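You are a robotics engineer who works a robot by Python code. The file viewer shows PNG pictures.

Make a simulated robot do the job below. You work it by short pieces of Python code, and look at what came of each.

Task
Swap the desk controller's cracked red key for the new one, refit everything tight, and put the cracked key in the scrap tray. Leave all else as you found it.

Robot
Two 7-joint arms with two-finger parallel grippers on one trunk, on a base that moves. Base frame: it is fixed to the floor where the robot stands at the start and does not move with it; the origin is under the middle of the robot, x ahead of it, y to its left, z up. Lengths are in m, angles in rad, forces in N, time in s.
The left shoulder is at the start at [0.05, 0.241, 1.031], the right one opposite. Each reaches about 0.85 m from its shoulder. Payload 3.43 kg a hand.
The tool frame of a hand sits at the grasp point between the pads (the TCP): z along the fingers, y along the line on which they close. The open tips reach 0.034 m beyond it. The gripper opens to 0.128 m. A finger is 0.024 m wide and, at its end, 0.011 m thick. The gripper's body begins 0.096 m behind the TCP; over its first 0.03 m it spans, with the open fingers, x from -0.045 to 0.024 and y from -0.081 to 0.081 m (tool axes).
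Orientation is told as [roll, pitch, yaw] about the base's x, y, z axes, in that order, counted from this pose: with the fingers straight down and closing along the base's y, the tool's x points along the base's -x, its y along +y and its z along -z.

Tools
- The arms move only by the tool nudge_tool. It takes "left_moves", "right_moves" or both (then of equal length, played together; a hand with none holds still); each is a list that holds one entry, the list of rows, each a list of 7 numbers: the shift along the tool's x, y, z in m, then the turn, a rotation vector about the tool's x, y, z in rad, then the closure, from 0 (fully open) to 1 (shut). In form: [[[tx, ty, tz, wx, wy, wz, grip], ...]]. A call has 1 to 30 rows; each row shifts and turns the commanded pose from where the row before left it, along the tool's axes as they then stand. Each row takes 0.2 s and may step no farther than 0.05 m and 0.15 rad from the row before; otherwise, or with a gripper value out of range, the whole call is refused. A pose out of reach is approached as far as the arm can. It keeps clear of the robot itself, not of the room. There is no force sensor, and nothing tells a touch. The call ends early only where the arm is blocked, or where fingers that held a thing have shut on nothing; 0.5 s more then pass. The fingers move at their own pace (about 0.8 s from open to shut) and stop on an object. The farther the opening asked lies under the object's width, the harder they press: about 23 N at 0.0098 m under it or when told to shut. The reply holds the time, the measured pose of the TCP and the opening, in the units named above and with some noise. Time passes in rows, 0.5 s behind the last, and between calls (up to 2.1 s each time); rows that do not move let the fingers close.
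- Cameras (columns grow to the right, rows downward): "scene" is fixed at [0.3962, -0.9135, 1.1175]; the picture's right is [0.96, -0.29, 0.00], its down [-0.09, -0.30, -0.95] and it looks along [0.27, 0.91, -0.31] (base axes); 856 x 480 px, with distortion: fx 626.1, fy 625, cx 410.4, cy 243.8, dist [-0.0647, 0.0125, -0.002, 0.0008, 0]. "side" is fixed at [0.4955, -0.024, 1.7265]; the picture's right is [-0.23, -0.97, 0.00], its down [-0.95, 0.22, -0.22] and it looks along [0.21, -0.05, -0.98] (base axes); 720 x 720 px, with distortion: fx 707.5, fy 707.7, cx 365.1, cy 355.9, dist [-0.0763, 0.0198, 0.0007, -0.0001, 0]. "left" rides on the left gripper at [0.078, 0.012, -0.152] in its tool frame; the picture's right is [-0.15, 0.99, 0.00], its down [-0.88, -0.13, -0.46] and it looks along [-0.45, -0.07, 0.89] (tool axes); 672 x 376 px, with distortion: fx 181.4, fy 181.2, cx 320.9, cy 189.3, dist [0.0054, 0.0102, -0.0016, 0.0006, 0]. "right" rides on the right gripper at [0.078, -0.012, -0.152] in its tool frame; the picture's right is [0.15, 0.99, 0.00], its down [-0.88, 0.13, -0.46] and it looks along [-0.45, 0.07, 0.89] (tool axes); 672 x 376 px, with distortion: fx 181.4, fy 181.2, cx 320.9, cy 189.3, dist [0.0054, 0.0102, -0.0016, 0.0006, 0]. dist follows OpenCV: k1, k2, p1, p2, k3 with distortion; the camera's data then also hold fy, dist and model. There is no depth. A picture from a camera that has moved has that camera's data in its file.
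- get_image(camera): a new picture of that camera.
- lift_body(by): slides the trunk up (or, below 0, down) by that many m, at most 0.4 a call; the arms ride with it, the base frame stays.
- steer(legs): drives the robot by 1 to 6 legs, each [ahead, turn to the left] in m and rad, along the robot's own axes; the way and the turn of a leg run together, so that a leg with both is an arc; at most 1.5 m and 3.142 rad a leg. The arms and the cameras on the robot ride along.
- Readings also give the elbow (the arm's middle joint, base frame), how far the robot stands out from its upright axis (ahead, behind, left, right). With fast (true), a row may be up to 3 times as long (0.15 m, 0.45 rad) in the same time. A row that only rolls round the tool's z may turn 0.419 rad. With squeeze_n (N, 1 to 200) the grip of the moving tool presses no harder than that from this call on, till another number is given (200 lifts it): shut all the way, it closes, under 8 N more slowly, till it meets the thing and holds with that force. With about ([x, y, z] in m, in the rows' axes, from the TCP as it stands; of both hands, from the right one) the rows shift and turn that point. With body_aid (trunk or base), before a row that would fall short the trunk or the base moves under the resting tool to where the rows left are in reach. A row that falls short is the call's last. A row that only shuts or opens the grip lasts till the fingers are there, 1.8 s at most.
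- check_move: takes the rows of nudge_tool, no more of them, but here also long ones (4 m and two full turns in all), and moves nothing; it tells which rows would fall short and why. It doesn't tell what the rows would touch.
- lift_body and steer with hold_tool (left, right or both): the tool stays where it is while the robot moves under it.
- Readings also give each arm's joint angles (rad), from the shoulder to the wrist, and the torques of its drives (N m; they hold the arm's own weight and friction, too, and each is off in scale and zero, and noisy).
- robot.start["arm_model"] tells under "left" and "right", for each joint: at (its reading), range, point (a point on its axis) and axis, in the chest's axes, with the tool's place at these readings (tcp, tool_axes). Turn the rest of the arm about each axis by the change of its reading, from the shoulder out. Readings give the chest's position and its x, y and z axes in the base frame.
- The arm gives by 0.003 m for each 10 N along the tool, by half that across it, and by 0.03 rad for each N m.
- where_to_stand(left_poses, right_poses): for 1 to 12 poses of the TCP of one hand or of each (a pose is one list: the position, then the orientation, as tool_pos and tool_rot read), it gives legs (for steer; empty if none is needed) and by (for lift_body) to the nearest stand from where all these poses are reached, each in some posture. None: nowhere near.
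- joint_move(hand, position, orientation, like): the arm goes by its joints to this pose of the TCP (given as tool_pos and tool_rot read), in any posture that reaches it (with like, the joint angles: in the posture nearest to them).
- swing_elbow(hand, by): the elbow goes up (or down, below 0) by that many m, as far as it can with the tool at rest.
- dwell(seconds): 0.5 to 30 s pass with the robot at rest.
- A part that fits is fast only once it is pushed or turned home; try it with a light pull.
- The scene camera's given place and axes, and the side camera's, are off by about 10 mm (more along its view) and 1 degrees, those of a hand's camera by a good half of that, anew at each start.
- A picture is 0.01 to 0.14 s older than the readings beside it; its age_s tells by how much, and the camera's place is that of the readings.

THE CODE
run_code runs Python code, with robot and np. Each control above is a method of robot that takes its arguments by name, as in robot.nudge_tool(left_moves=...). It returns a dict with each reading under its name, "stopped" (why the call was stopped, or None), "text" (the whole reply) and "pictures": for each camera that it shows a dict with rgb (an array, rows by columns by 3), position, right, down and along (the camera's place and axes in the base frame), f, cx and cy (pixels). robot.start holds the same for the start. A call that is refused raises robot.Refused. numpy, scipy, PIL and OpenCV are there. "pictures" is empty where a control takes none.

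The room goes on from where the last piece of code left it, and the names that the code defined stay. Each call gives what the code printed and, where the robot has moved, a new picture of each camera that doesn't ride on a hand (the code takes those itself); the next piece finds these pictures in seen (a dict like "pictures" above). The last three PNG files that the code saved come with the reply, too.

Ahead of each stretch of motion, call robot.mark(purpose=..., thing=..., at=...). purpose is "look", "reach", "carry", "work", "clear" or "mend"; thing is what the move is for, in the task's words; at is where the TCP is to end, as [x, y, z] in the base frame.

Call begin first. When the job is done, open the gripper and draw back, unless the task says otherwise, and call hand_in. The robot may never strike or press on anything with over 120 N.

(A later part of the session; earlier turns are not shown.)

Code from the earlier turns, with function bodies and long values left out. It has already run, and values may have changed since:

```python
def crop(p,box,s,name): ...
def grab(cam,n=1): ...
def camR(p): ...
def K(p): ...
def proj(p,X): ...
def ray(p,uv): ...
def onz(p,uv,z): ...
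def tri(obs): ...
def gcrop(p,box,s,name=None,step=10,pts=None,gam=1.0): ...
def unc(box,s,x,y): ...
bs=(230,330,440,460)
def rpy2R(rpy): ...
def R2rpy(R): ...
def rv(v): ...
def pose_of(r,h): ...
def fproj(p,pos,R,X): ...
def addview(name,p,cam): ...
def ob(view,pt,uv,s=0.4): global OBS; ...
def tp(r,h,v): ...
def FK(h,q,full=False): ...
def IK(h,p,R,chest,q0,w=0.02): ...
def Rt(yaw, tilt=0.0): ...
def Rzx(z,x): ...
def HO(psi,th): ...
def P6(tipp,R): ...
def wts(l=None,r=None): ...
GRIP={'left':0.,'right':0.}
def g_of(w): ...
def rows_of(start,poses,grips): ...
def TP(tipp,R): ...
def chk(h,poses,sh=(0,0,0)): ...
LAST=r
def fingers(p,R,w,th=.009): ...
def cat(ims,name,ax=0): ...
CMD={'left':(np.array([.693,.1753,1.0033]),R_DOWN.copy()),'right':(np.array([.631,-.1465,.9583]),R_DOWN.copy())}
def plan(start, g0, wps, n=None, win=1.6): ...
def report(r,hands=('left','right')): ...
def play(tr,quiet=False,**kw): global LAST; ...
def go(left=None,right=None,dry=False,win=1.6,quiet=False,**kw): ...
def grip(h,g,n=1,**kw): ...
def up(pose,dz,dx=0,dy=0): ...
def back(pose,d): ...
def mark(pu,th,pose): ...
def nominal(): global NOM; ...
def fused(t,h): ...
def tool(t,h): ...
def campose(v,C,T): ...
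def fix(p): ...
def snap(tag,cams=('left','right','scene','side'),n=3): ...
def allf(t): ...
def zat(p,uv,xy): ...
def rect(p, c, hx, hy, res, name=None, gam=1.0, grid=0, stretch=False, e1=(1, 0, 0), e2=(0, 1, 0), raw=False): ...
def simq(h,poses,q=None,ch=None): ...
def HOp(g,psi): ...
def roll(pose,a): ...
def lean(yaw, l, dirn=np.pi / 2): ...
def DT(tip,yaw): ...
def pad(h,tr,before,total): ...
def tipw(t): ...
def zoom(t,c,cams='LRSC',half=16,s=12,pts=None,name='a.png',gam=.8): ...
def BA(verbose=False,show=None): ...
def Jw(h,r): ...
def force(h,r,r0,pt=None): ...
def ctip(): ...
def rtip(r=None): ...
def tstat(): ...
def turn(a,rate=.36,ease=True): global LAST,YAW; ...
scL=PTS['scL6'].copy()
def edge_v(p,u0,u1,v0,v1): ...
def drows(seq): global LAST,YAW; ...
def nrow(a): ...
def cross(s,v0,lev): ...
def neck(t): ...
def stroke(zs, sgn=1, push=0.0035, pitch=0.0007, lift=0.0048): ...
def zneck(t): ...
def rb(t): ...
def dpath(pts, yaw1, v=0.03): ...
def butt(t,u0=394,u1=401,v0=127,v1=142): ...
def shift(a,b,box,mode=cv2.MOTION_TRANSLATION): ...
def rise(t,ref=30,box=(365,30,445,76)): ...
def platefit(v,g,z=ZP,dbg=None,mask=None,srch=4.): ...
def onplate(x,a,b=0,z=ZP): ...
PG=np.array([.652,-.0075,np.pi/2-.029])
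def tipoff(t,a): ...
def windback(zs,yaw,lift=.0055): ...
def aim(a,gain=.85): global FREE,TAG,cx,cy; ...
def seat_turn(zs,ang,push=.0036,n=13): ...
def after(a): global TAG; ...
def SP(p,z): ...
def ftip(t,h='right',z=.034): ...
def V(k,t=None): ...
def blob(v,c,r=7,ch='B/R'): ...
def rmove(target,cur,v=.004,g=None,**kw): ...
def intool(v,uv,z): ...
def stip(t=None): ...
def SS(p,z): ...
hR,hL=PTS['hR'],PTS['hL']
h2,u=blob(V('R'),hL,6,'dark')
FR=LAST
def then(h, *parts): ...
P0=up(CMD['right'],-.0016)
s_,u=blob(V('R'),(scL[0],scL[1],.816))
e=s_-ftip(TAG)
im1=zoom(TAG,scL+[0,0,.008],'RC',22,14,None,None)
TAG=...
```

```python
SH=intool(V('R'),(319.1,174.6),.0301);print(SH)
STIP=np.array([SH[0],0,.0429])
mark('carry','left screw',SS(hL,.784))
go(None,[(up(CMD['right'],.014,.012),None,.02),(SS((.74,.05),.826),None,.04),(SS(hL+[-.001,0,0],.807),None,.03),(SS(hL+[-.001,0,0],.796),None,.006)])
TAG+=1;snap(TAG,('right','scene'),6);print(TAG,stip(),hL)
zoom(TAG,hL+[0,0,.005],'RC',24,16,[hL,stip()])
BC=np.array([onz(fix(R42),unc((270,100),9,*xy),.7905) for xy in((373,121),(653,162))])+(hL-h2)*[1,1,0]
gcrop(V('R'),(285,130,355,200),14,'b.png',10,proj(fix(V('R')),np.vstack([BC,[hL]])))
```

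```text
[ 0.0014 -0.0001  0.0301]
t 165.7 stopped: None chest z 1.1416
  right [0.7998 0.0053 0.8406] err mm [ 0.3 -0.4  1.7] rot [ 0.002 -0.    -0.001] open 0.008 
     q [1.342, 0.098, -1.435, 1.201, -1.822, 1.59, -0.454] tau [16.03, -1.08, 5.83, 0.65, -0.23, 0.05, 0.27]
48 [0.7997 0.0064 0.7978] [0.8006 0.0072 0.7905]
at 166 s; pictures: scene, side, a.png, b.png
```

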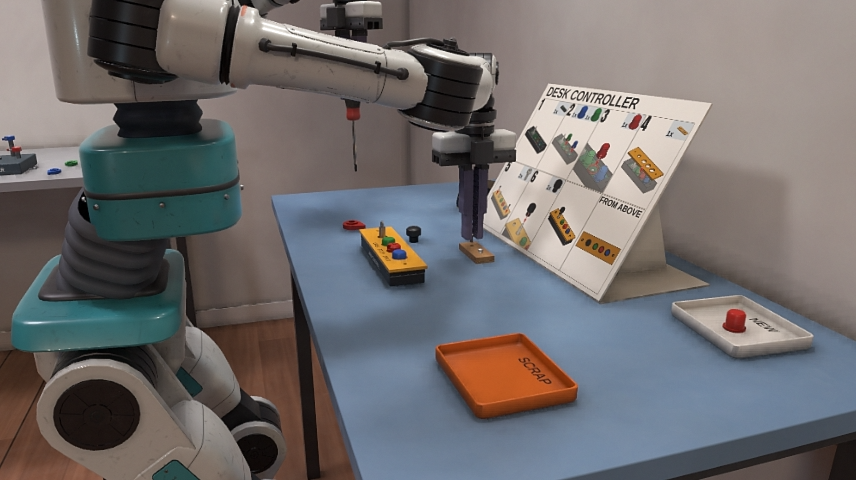

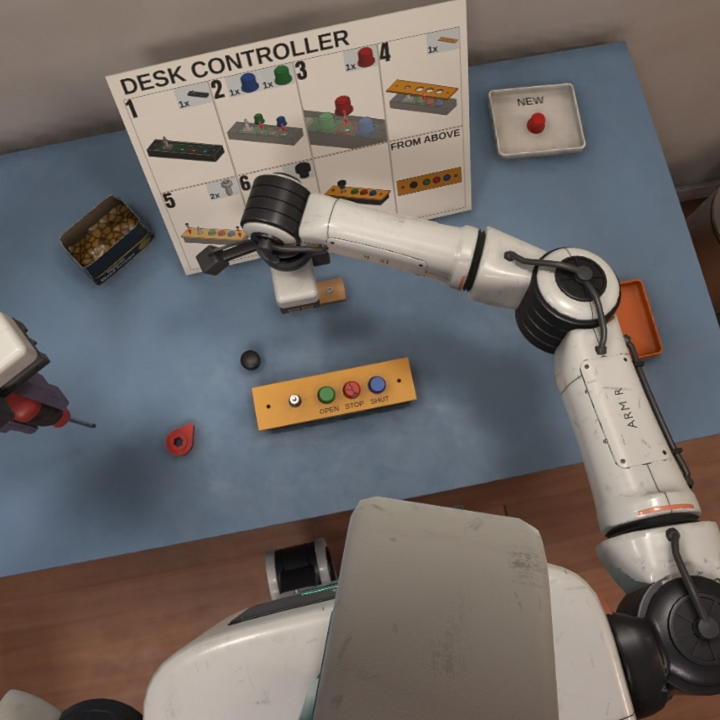

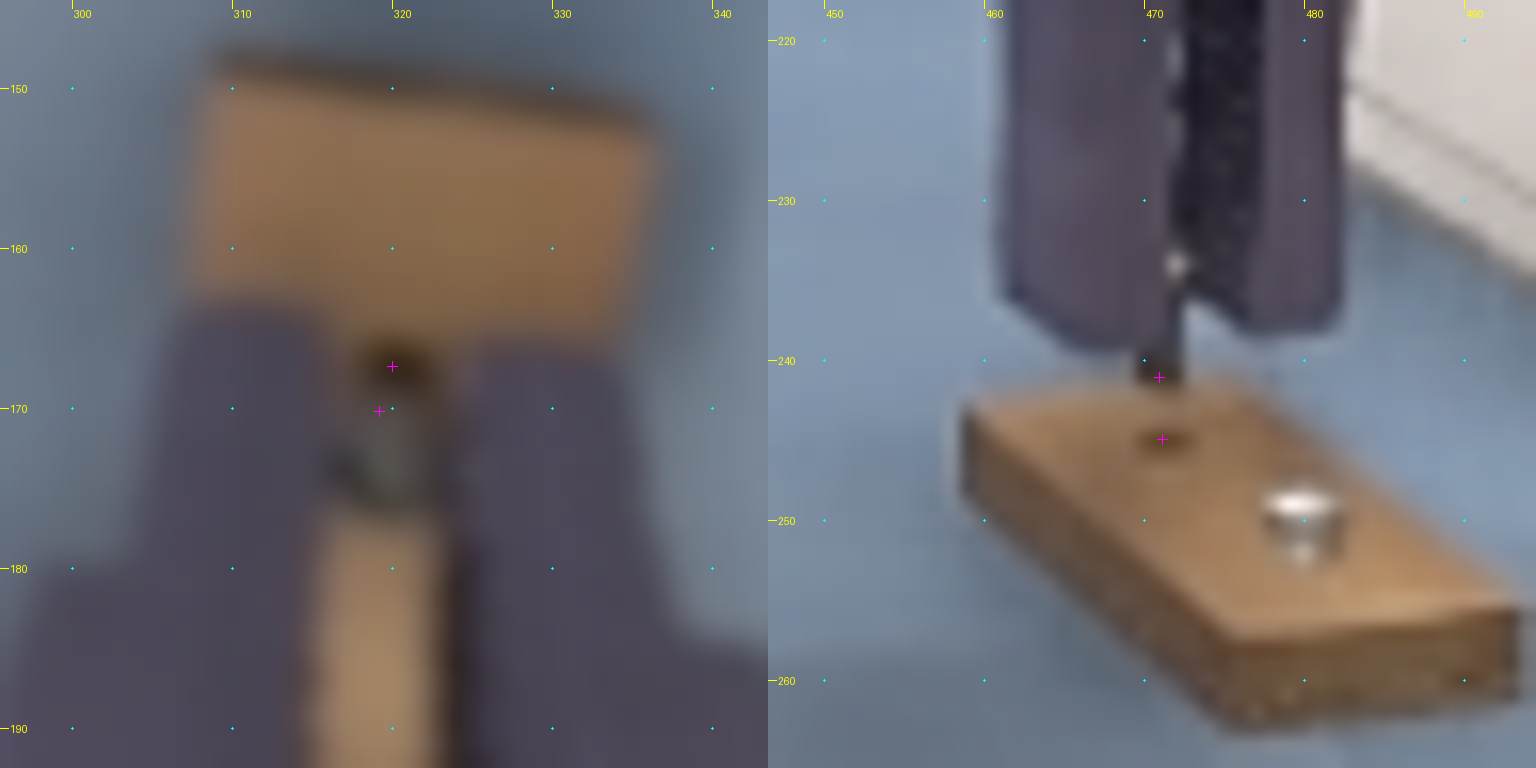

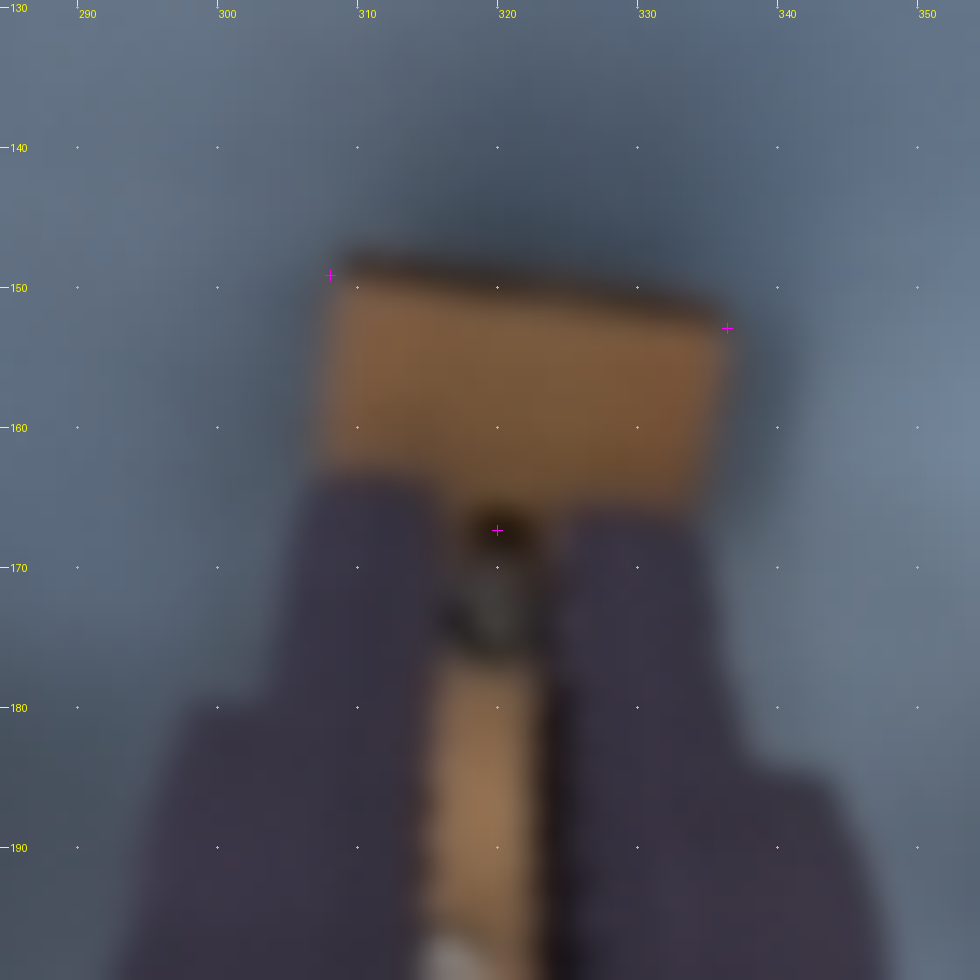

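```python
FR=LAST
P1=up(CMD['right'],-.003,.0006,.0005)
go(None,[(P1,None,.003),(up(P1,-.009),None,.003)],win=1)
TAG+=1;snap(TAG,('right','scene','side'),4);print(TAG,stip(),force('right',LAST,FR,[0,0,.04]))
zoom(TAG,hL+[0,0,.005],'RC',22,16,None)
x,n,e=platefit(V('S'),PG);print(x,n,e)
```

```text
t 167.0 stopped: None chest z 1.1419
  right [0.8005 0.0062 0.8327] err mm [ 0.4 -0.   5.8] rot [ 0.004 -0.002 -0.001] open 0.0083 
     q [1.332, 0.089, -1.442, 1.182, -1.831, 1.574, -0.463] tau [11.0, -1.77, 3.26, -0.2, -0.29, -0.3, 0.25]
49 [0.8014 0.0079 0.7898] [-0.835  -1.2317 10.8518]
[ 0.6524 -0.0069  1.5395  0.1005] 183 0.03749305903012612
at 167 s; pictures: scene, side, a.png
```

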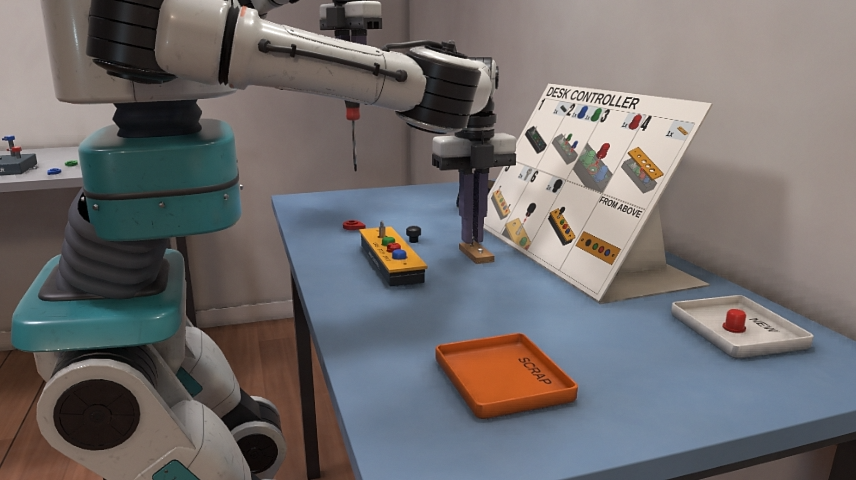

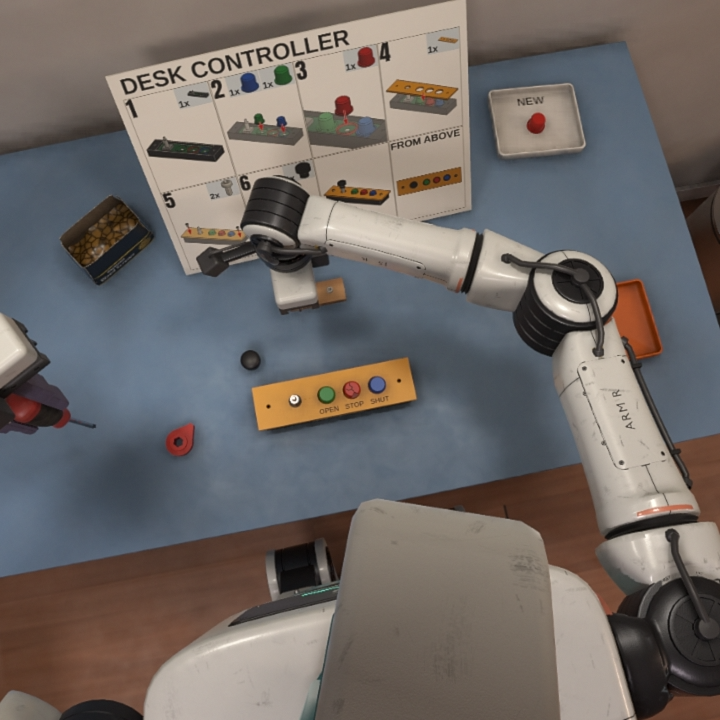

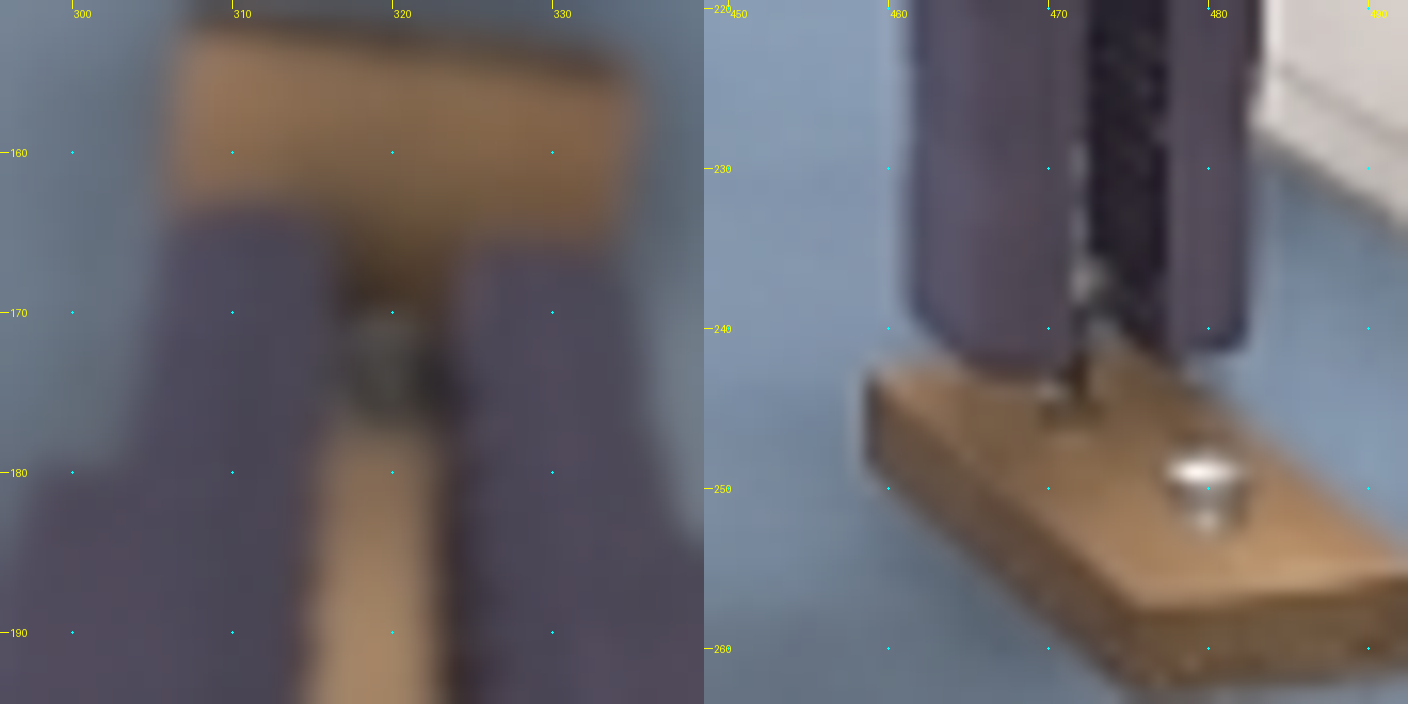

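```python
snap(49,('right','scene','left'),12)
def st(v,box,s,lo=20,hi=130,pts=None):
    a=np.clip((v['rgb'].astype(float)-lo)/(hi-lo),0,1)*255;return gcrop(a.astype(np.uint8),box,s,None,5,pts)
cat([cat([st(v,(311,162,328,184),18) for v in (R41,R42,R43)],None),cat([st(v,(311,162,328,184),18) for v in (R46,R47,R48,R49)],None)],'a.png',1)
cat([st(C42,(472,232,492,257),20,20,160),st(C48,(463,226,483,251),20,20,160),st(C49,(463,226,483,251),20,20,160)],'b.png')
zoom(49,hL+[0,0,.005],'L',18,22,[hL,stip(49)],'c.png')
print(proj(fix(R49),np.vstack([BC,[hL],[stip(49)]])))
```

```text
[[306.0333 152.4045]
 [335.3131 156.1666]
 [318.42   170.9839]
 [319.2112 170.2076]]
at 167 s; pictures: a.png, b.png, c.png
```

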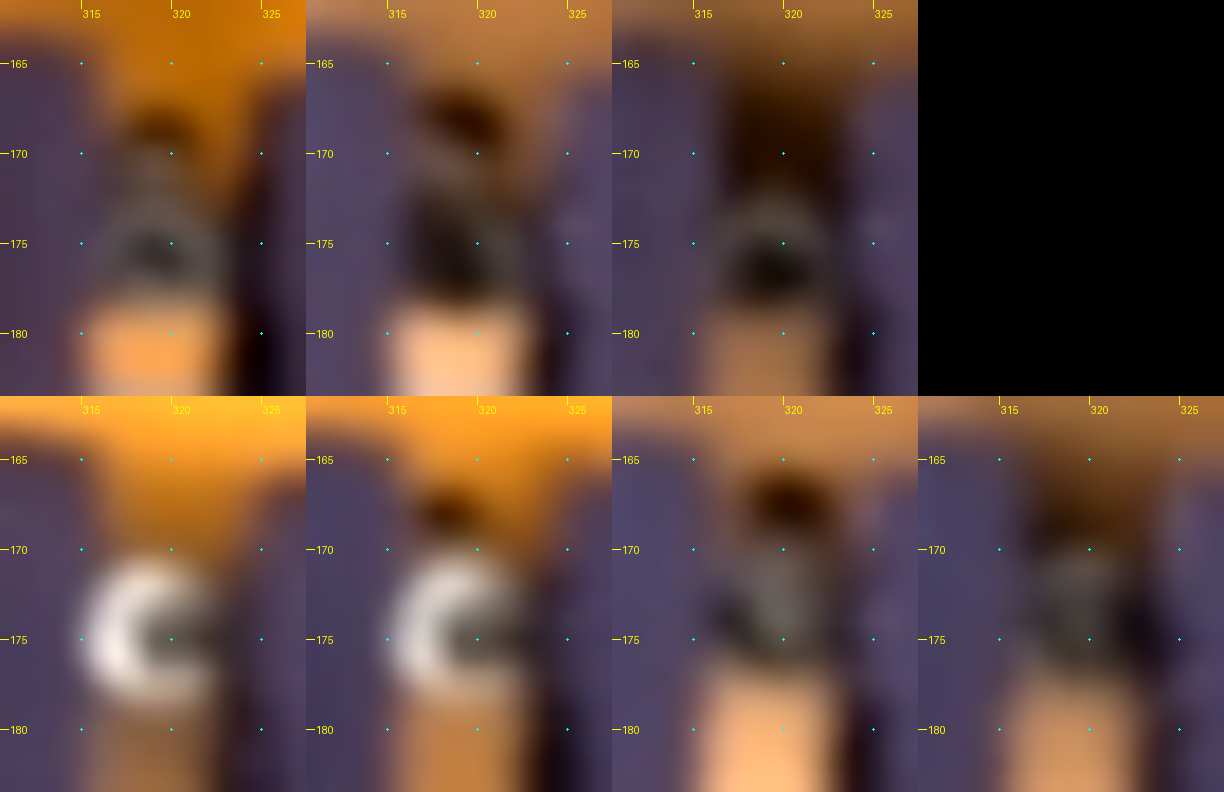

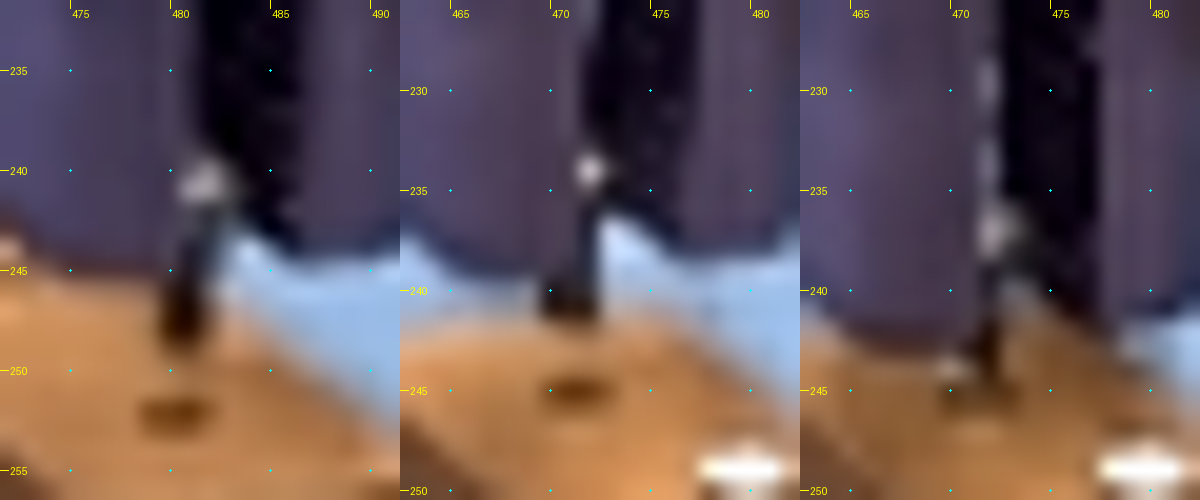

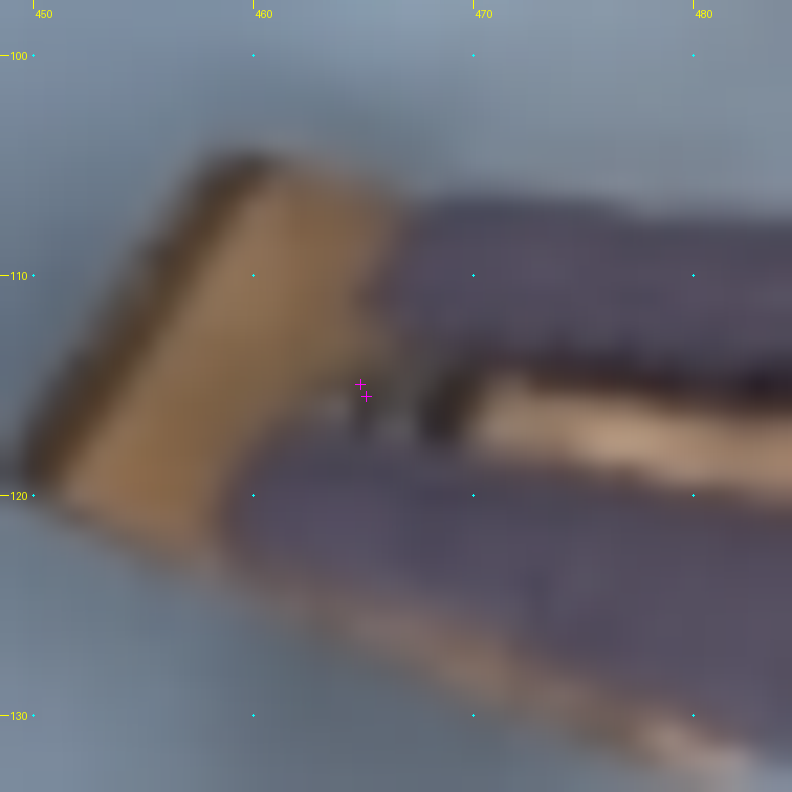

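```python
P1=up(CMD['right'],.0075);P2=up(P1,0,-.0003,-.0018);P3=up(P2,-.0075)
mark('mend','left screw',P3)
go(None,[(P1,None,.005),(P2,None,.0015),(P3,None,.0025)],win=1)
TAG+=1;snap(TAG,('right','scene'),4);print(TAG,stip(),force('right',LAST,FR,[0,0,.04]))
zoom(TAG,hL+[0,0,.005],'RC',22,16,None)
```

```text
t 168.7 stopped: None chest z 1.1423
  right [0.8004 0.0053 0.8286] err mm [0.6 0.9 1.7] rot [ 0.002 -0.    -0.001] open 0.008 
     q [1.326, 0.094, -1.447, 1.189, -1.833, 1.571, -0.459] tau [15.25, -1.12, 5.44, 0.78, -0.34, 0.0, 0.29]
50 [0.8001 0.0063 0.7856] [-0.3588 -0.1022  1.4513]
at 169 s; pictures: scene, side, a.png
```

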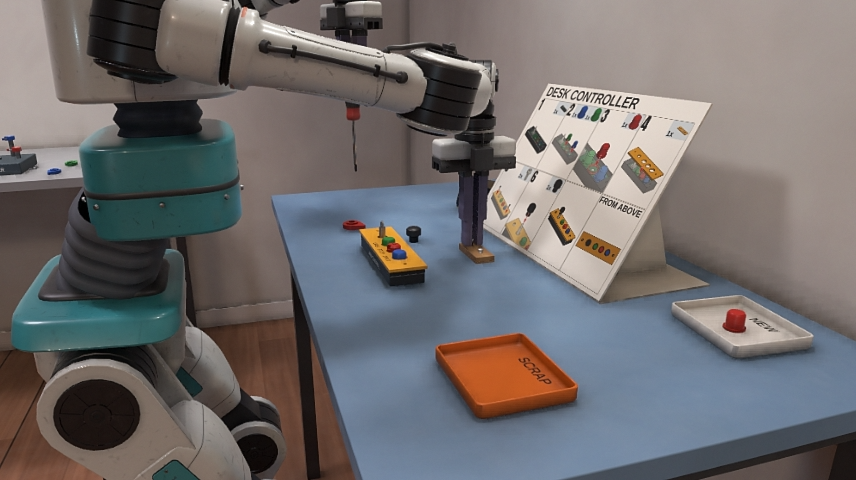

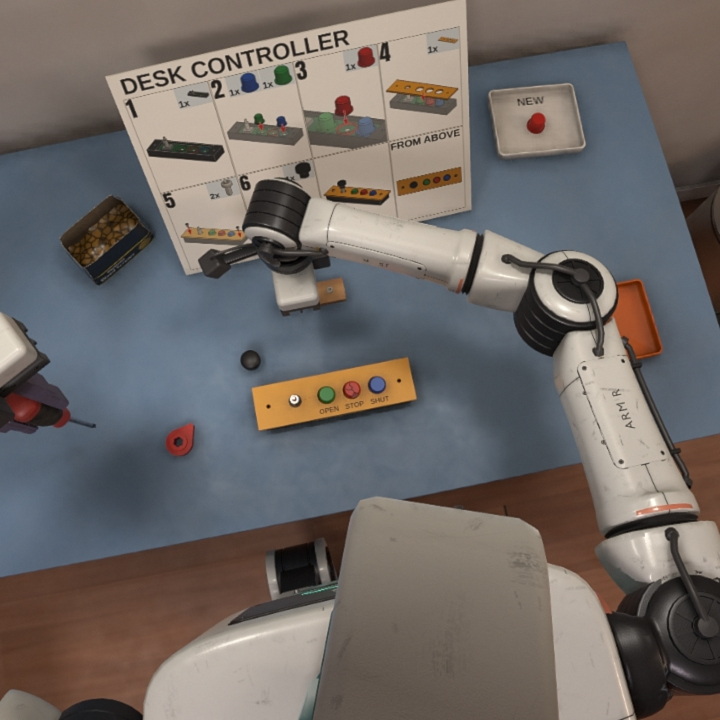

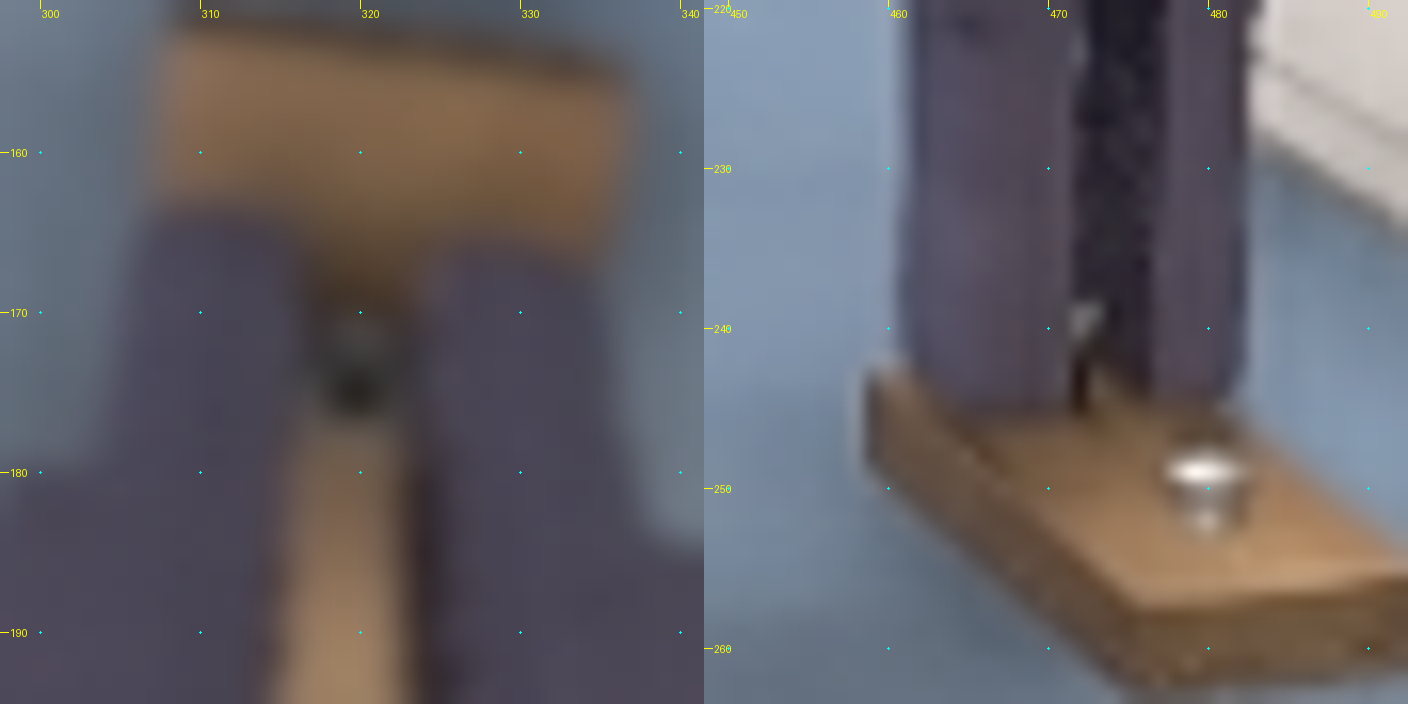

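```python
P0=up(CMD['right'],-.0012)
play(then('right',[(P0,None,.002)],('grip',g_of(.02),2)),quiet=True)
PX=x.copy();pc=onplate(PX,0);YP=PX[2]-np.pi
def PP(p,z,yaw): return TP((p[0],p[1],z),Rt(yaw))
mark('reach','plate',PP(pc,.806,YP))
go(None,[(up(P0,.028),g_of(.03),.015),(PP((.70,-.003),.848,YP),g_of(.076),.04),(PP(pc+[-.001,0,0],.842,YP),None,.025),(PP(pc+[-.001,0,0],.817,YP),None,.012)])
TAG+=1;snap(TAG,n=4);print(TAG,ftip(TAG))
x,n,e=platefit(V('R'),PX[:3],dbg='b.png');print(x,n,e,R2rpy(tool(TAG,'right')[1]),x[2]-np.pi)
cat([gcrop(V('C'),(350,205,440,295),10,None,10),gcrop(V('C'),(450,225,505,275),10,None,10)],'a.png')
```

```text
t 172.7 stopped: None chest z 1.1419
  right [ 0.6525 -0.0042  0.8514] err mm [1.1 2.7 0.4] rot [ 0.001 -0.002  0.   ] open 0.0759 
     q [1.274, 0.269, -1.443, 1.871, -1.834, 1.695, 0.026] tau [12.26, -1.25, 6.03, 0.73, -0.36, -0.02, 0.31]
51 [ 0.6521 -0.0051  0.8181]
[ 0.6529 -0.0063  1.5371  0.0598] 184 0.06413668273284932 [ 0.0017  0.0009 -1.6027] -1.6044448120770394
at 173 s; pictures: scene, side, b.png, a.png
```

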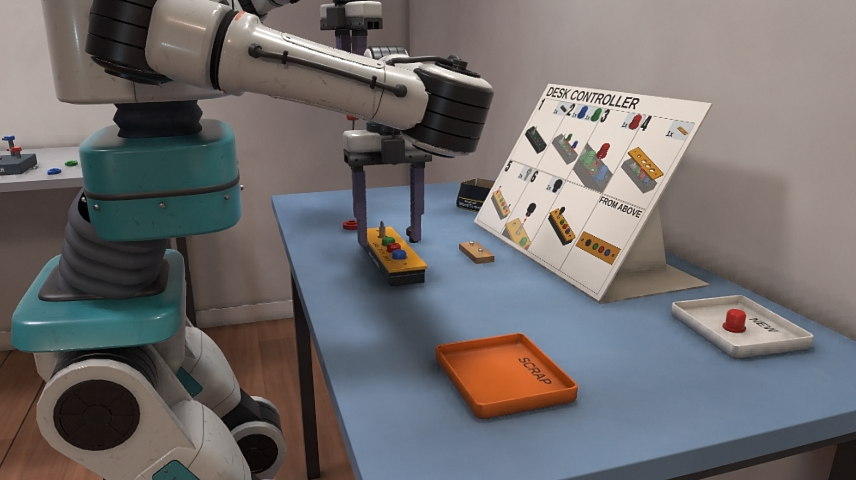

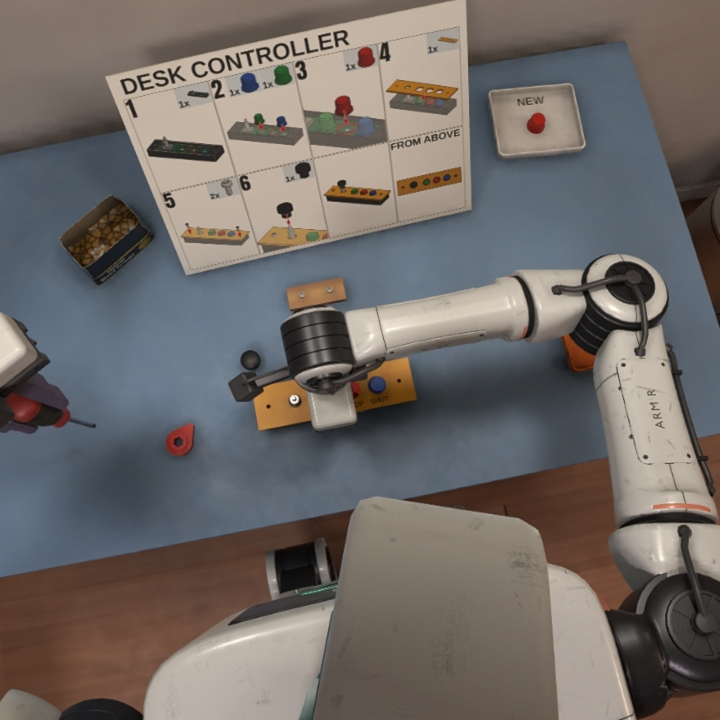

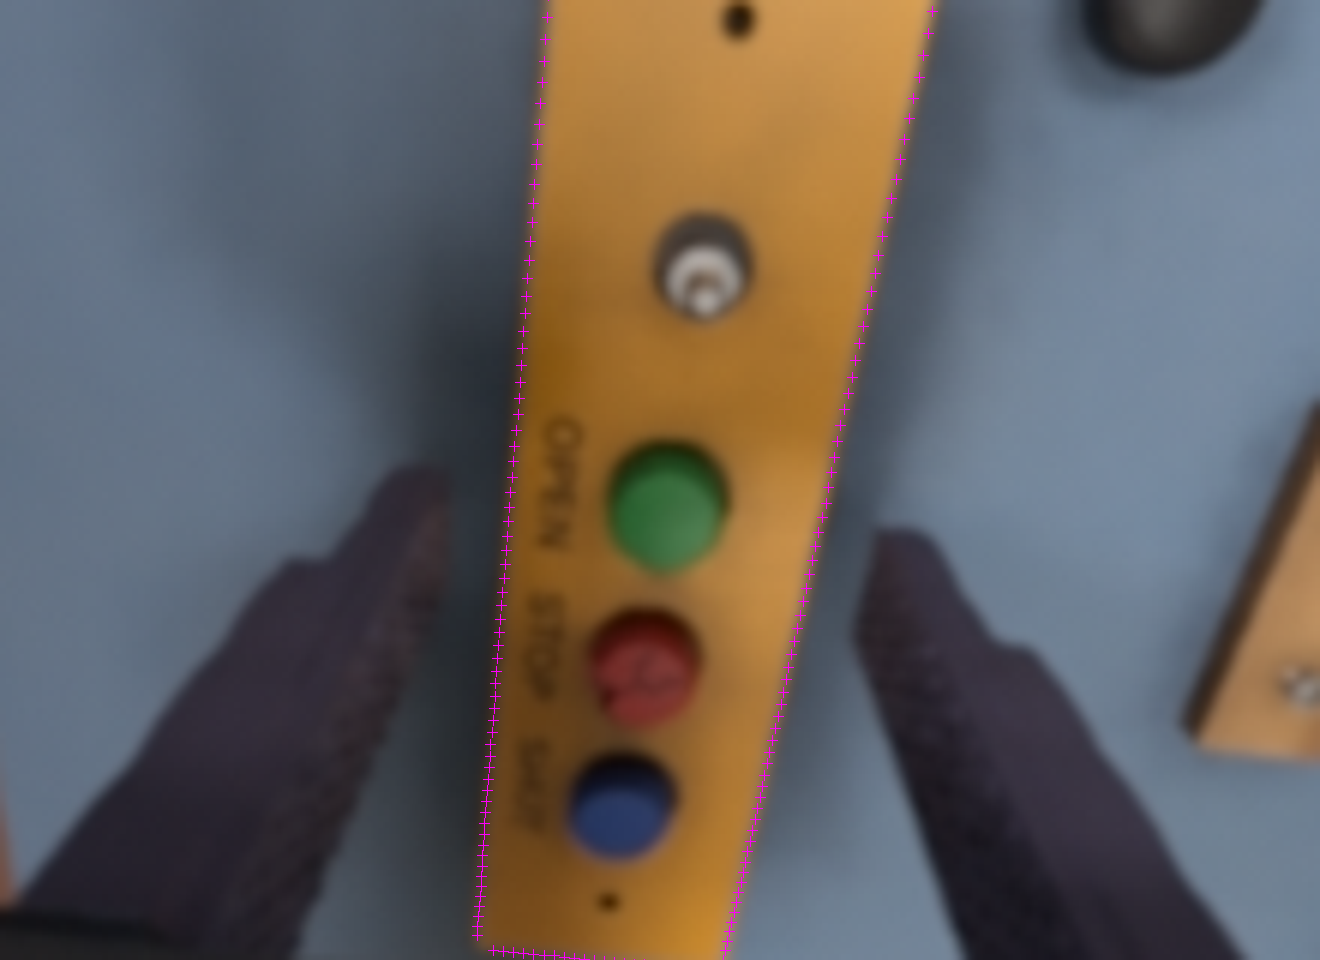

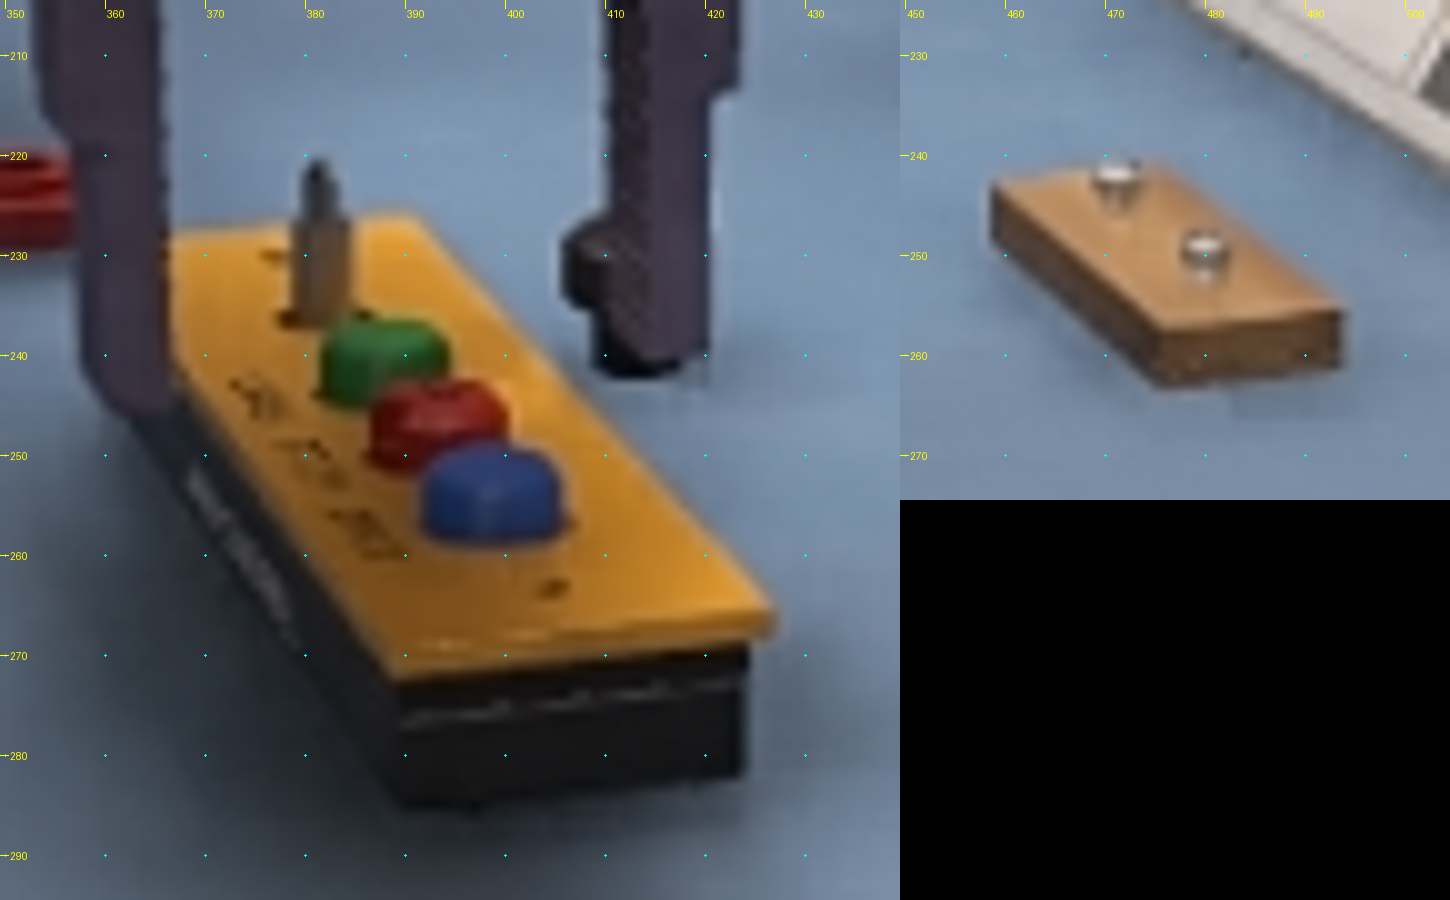

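```python
rmove([x[0],x[1]+.0005,.8062],ftip(TAG),g=g_of(.07))
TAG+=1;snap(TAG,('right',),3);x,n,e=platefit(V('R'),PX[:3]);e=onplate(x,0)-ftip(TAG);print(ftip(TAG),e)
if abs(e[0])>.0007 or abs(ftip(TAG)[2]-.806)>.001:
    rmove([x[0],ftip(TAG)[1],.806],ftip(TAG),.002)
grip('right',1.,squeeze_n=16)
TAG+=1;snap(TAG,n=4);print(TAG,ftip(TAG));TPG=TAG
x,n,e=platefit(V('R'),PX[:3]);print(x)
PLG=CMD['right'];FR=LAST
mark('carry','plate',up(PLG,.014))
go(None,[(up(PLG,.014),None,.003)],win=1)
TAG+=1;snap(TAG,n=4);print(TAG,ftip(TAG),force('right',LAST,FR,[0,0,.034]))
cat([gcrop(V('C',t),(350,205,440,295),9,None,10) for t in(TAG-1,TAG)],'a.png')
cat([gcrop(V('R',t),(270,60,380,260),6,None,20) for t in(TAG-1,TAG)],'b.png')
```

```text
t 174.0 stopped: None chest z 1.1419
  right [ 0.6515 -0.0077  0.8397] err mm [-0.8 -0.1  0.6] rot [ 0.003  0.001 -0.002] open 0.0698 
     q [1.255, 0.276, -1.463, 1.866, -1.859, 1.674, 0.019] tau [11.91, -1.95, 5.83, 0.37, -0.32, -0.07, 0.22]
[ 0.6522 -0.008   0.8054] [0.0005 0.0007 0.0052]
t 175.5 stopped: None chest z 1.1419
  right [ 0.6517 -0.0078  0.8396] err mm [-0.6 -0.2  0.5] rot [ 0.002  0.001 -0.002] open 0.0576 
     q [1.255, 0.276, -1.463, 1.864, -1.859, 1.676, 0.019] tau [12.35, -1.67, 6.11, 0.85, -0.25, 0.0, 0.25]
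53 [ 0.6523 -0.008   0.8054]
[ 0.6525 -0.0074  1.5373  0.0233]
t 177.0 stopped: None chest z 1.1419
  right [ 0.6529 -0.0073  0.8535] err mm [0.6 0.3 0.4] rot [-0.    -0.004  0.   ] open 0.0576 
     q [1.278, 0.271, -1.442, 1.871, -1.829, 1.698, 0.026] tau [13.1, -1.48, 6.47, 0.23, -0.17, 0.04, 0.22]
54 [ 0.6524 -0.0075  0.819 ] [ 0.0274  0.2874 -0.8884]
at 177 s; pictures: scene, side, a.png, b.png
```

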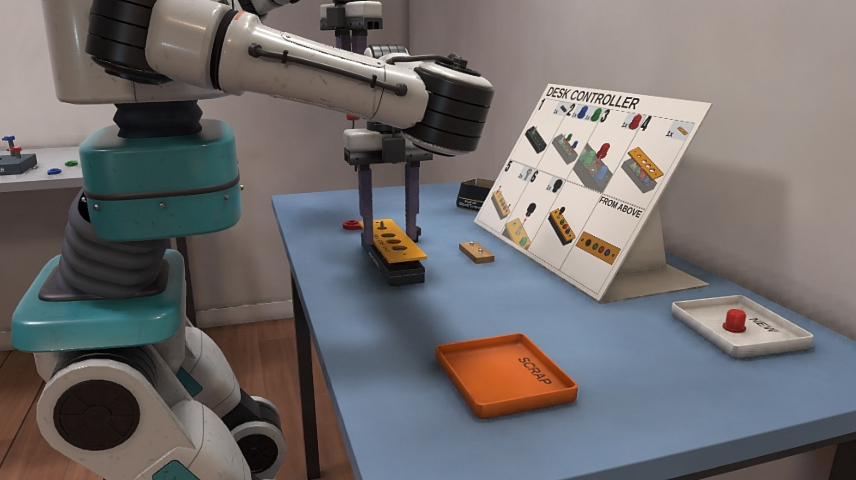

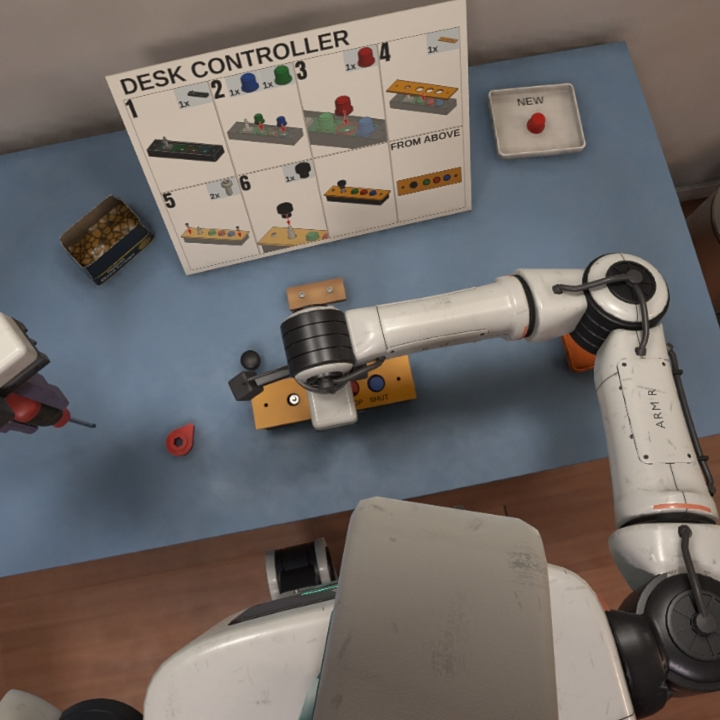

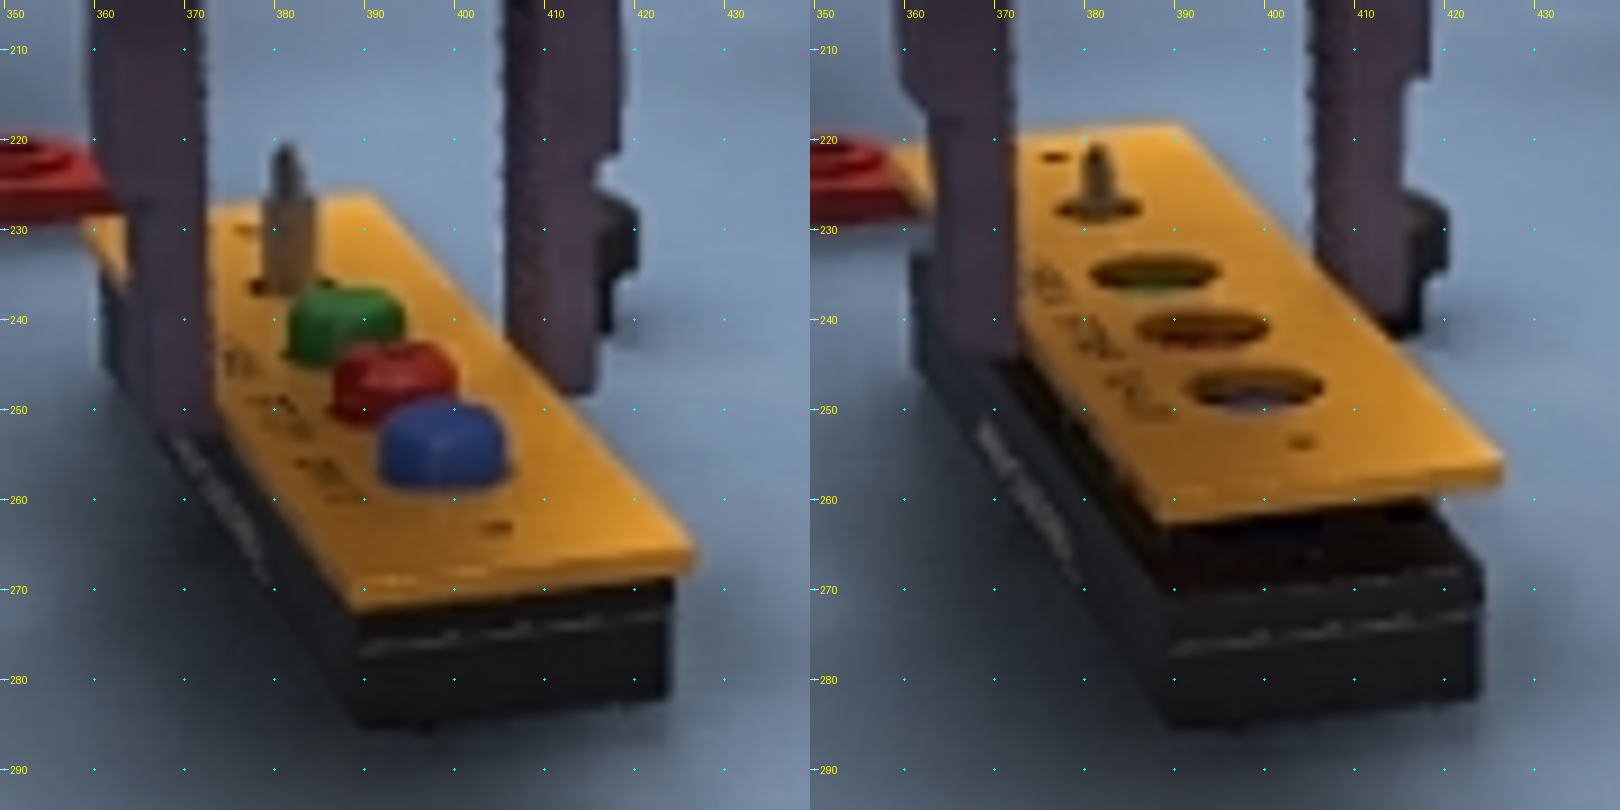

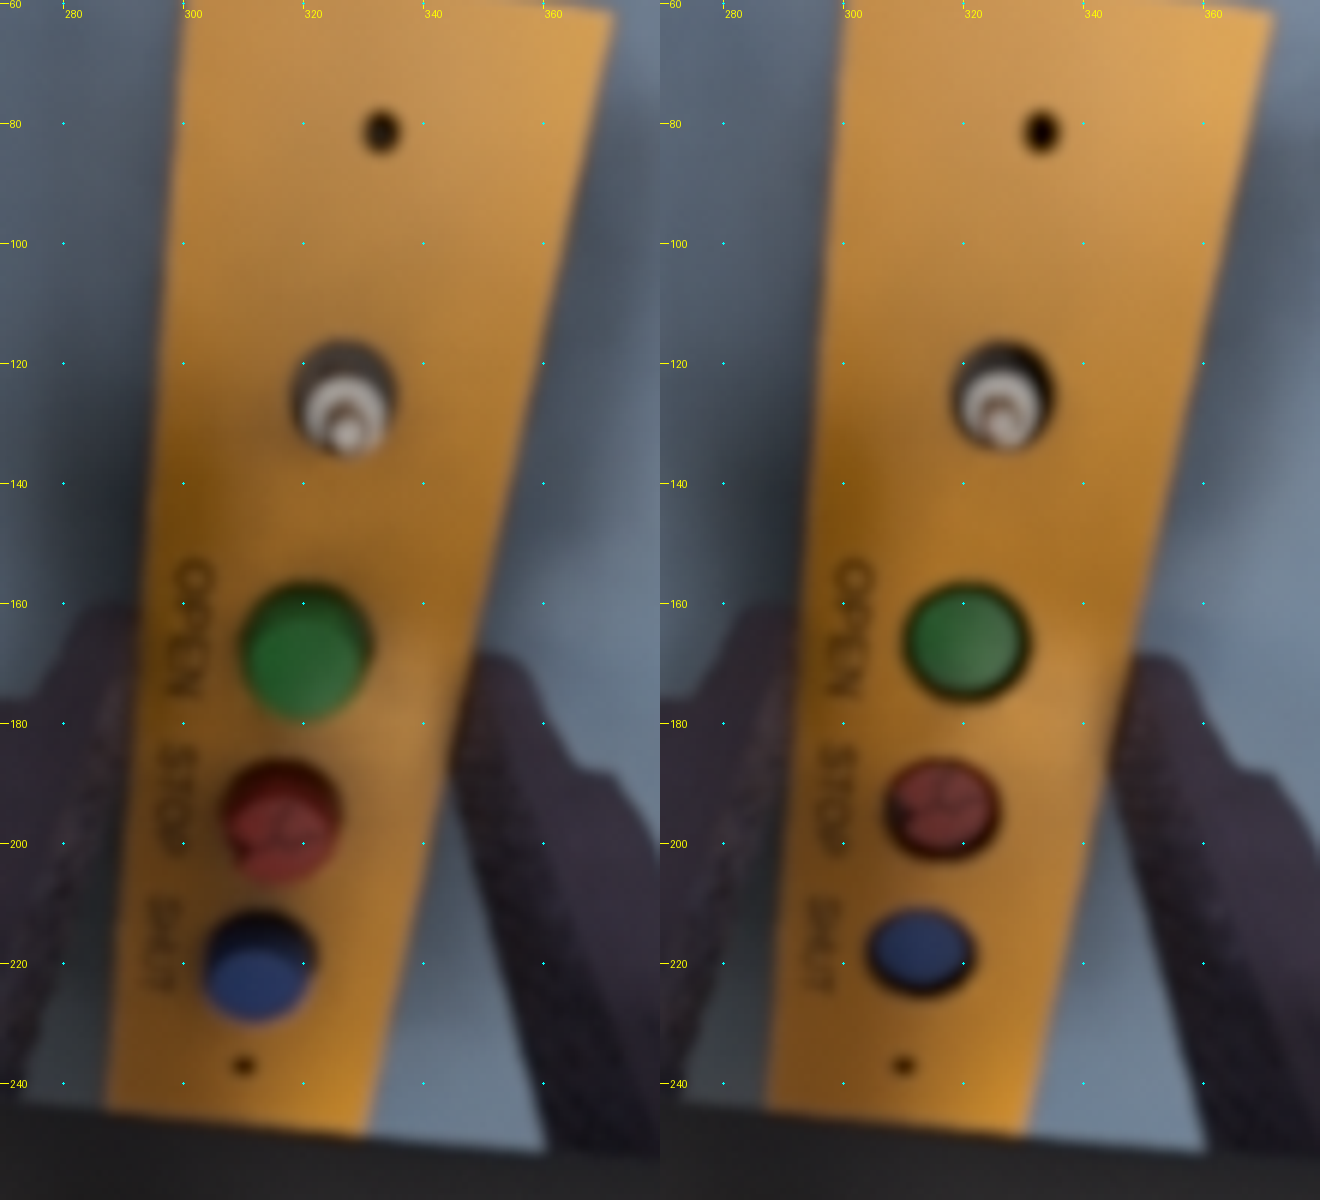

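```python
PK=(.742,-.175)
mark('carry','plate',PP(PK,.782,YP))
go(None,[(up(PLG,.052),None,.014),(PP((.735,-.165),.84,YP),None,.04),(PP(PK,.80,YP),None,.025),(PP(PK,.785,YP),None,.008)])
TAG+=1;snap(TAG,n=6);print(TAG,ftip(TAG));TB0=TAG
gcrop(V('C'),(350,205,540,325),8,'a.png',10)
gcrop(V('S'),bs,7,'b.png',0,None,.7)
gcrop(V('R'),(60,0,400,260),4.5,'c.png',0,None,.7)
```

```text
t 180.0 stopped: None chest z 1.1425
  right [ 0.7435 -0.1737  0.8184] err mm [ 1.5  1.3 -0.6] rot [-0.    -0.001 -0.003] open 0.0576 
     q [1.267, 0.698, -1.452, 1.768, -1.815, 1.538, -0.478] tau [12.93, -0.16, 6.08, 0.4, -0.32, 0.02, 0.31]
55 [ 0.7434 -0.174   0.7854]
at 180 s; pictures: scene, side, a.png, b.png, c.png
```

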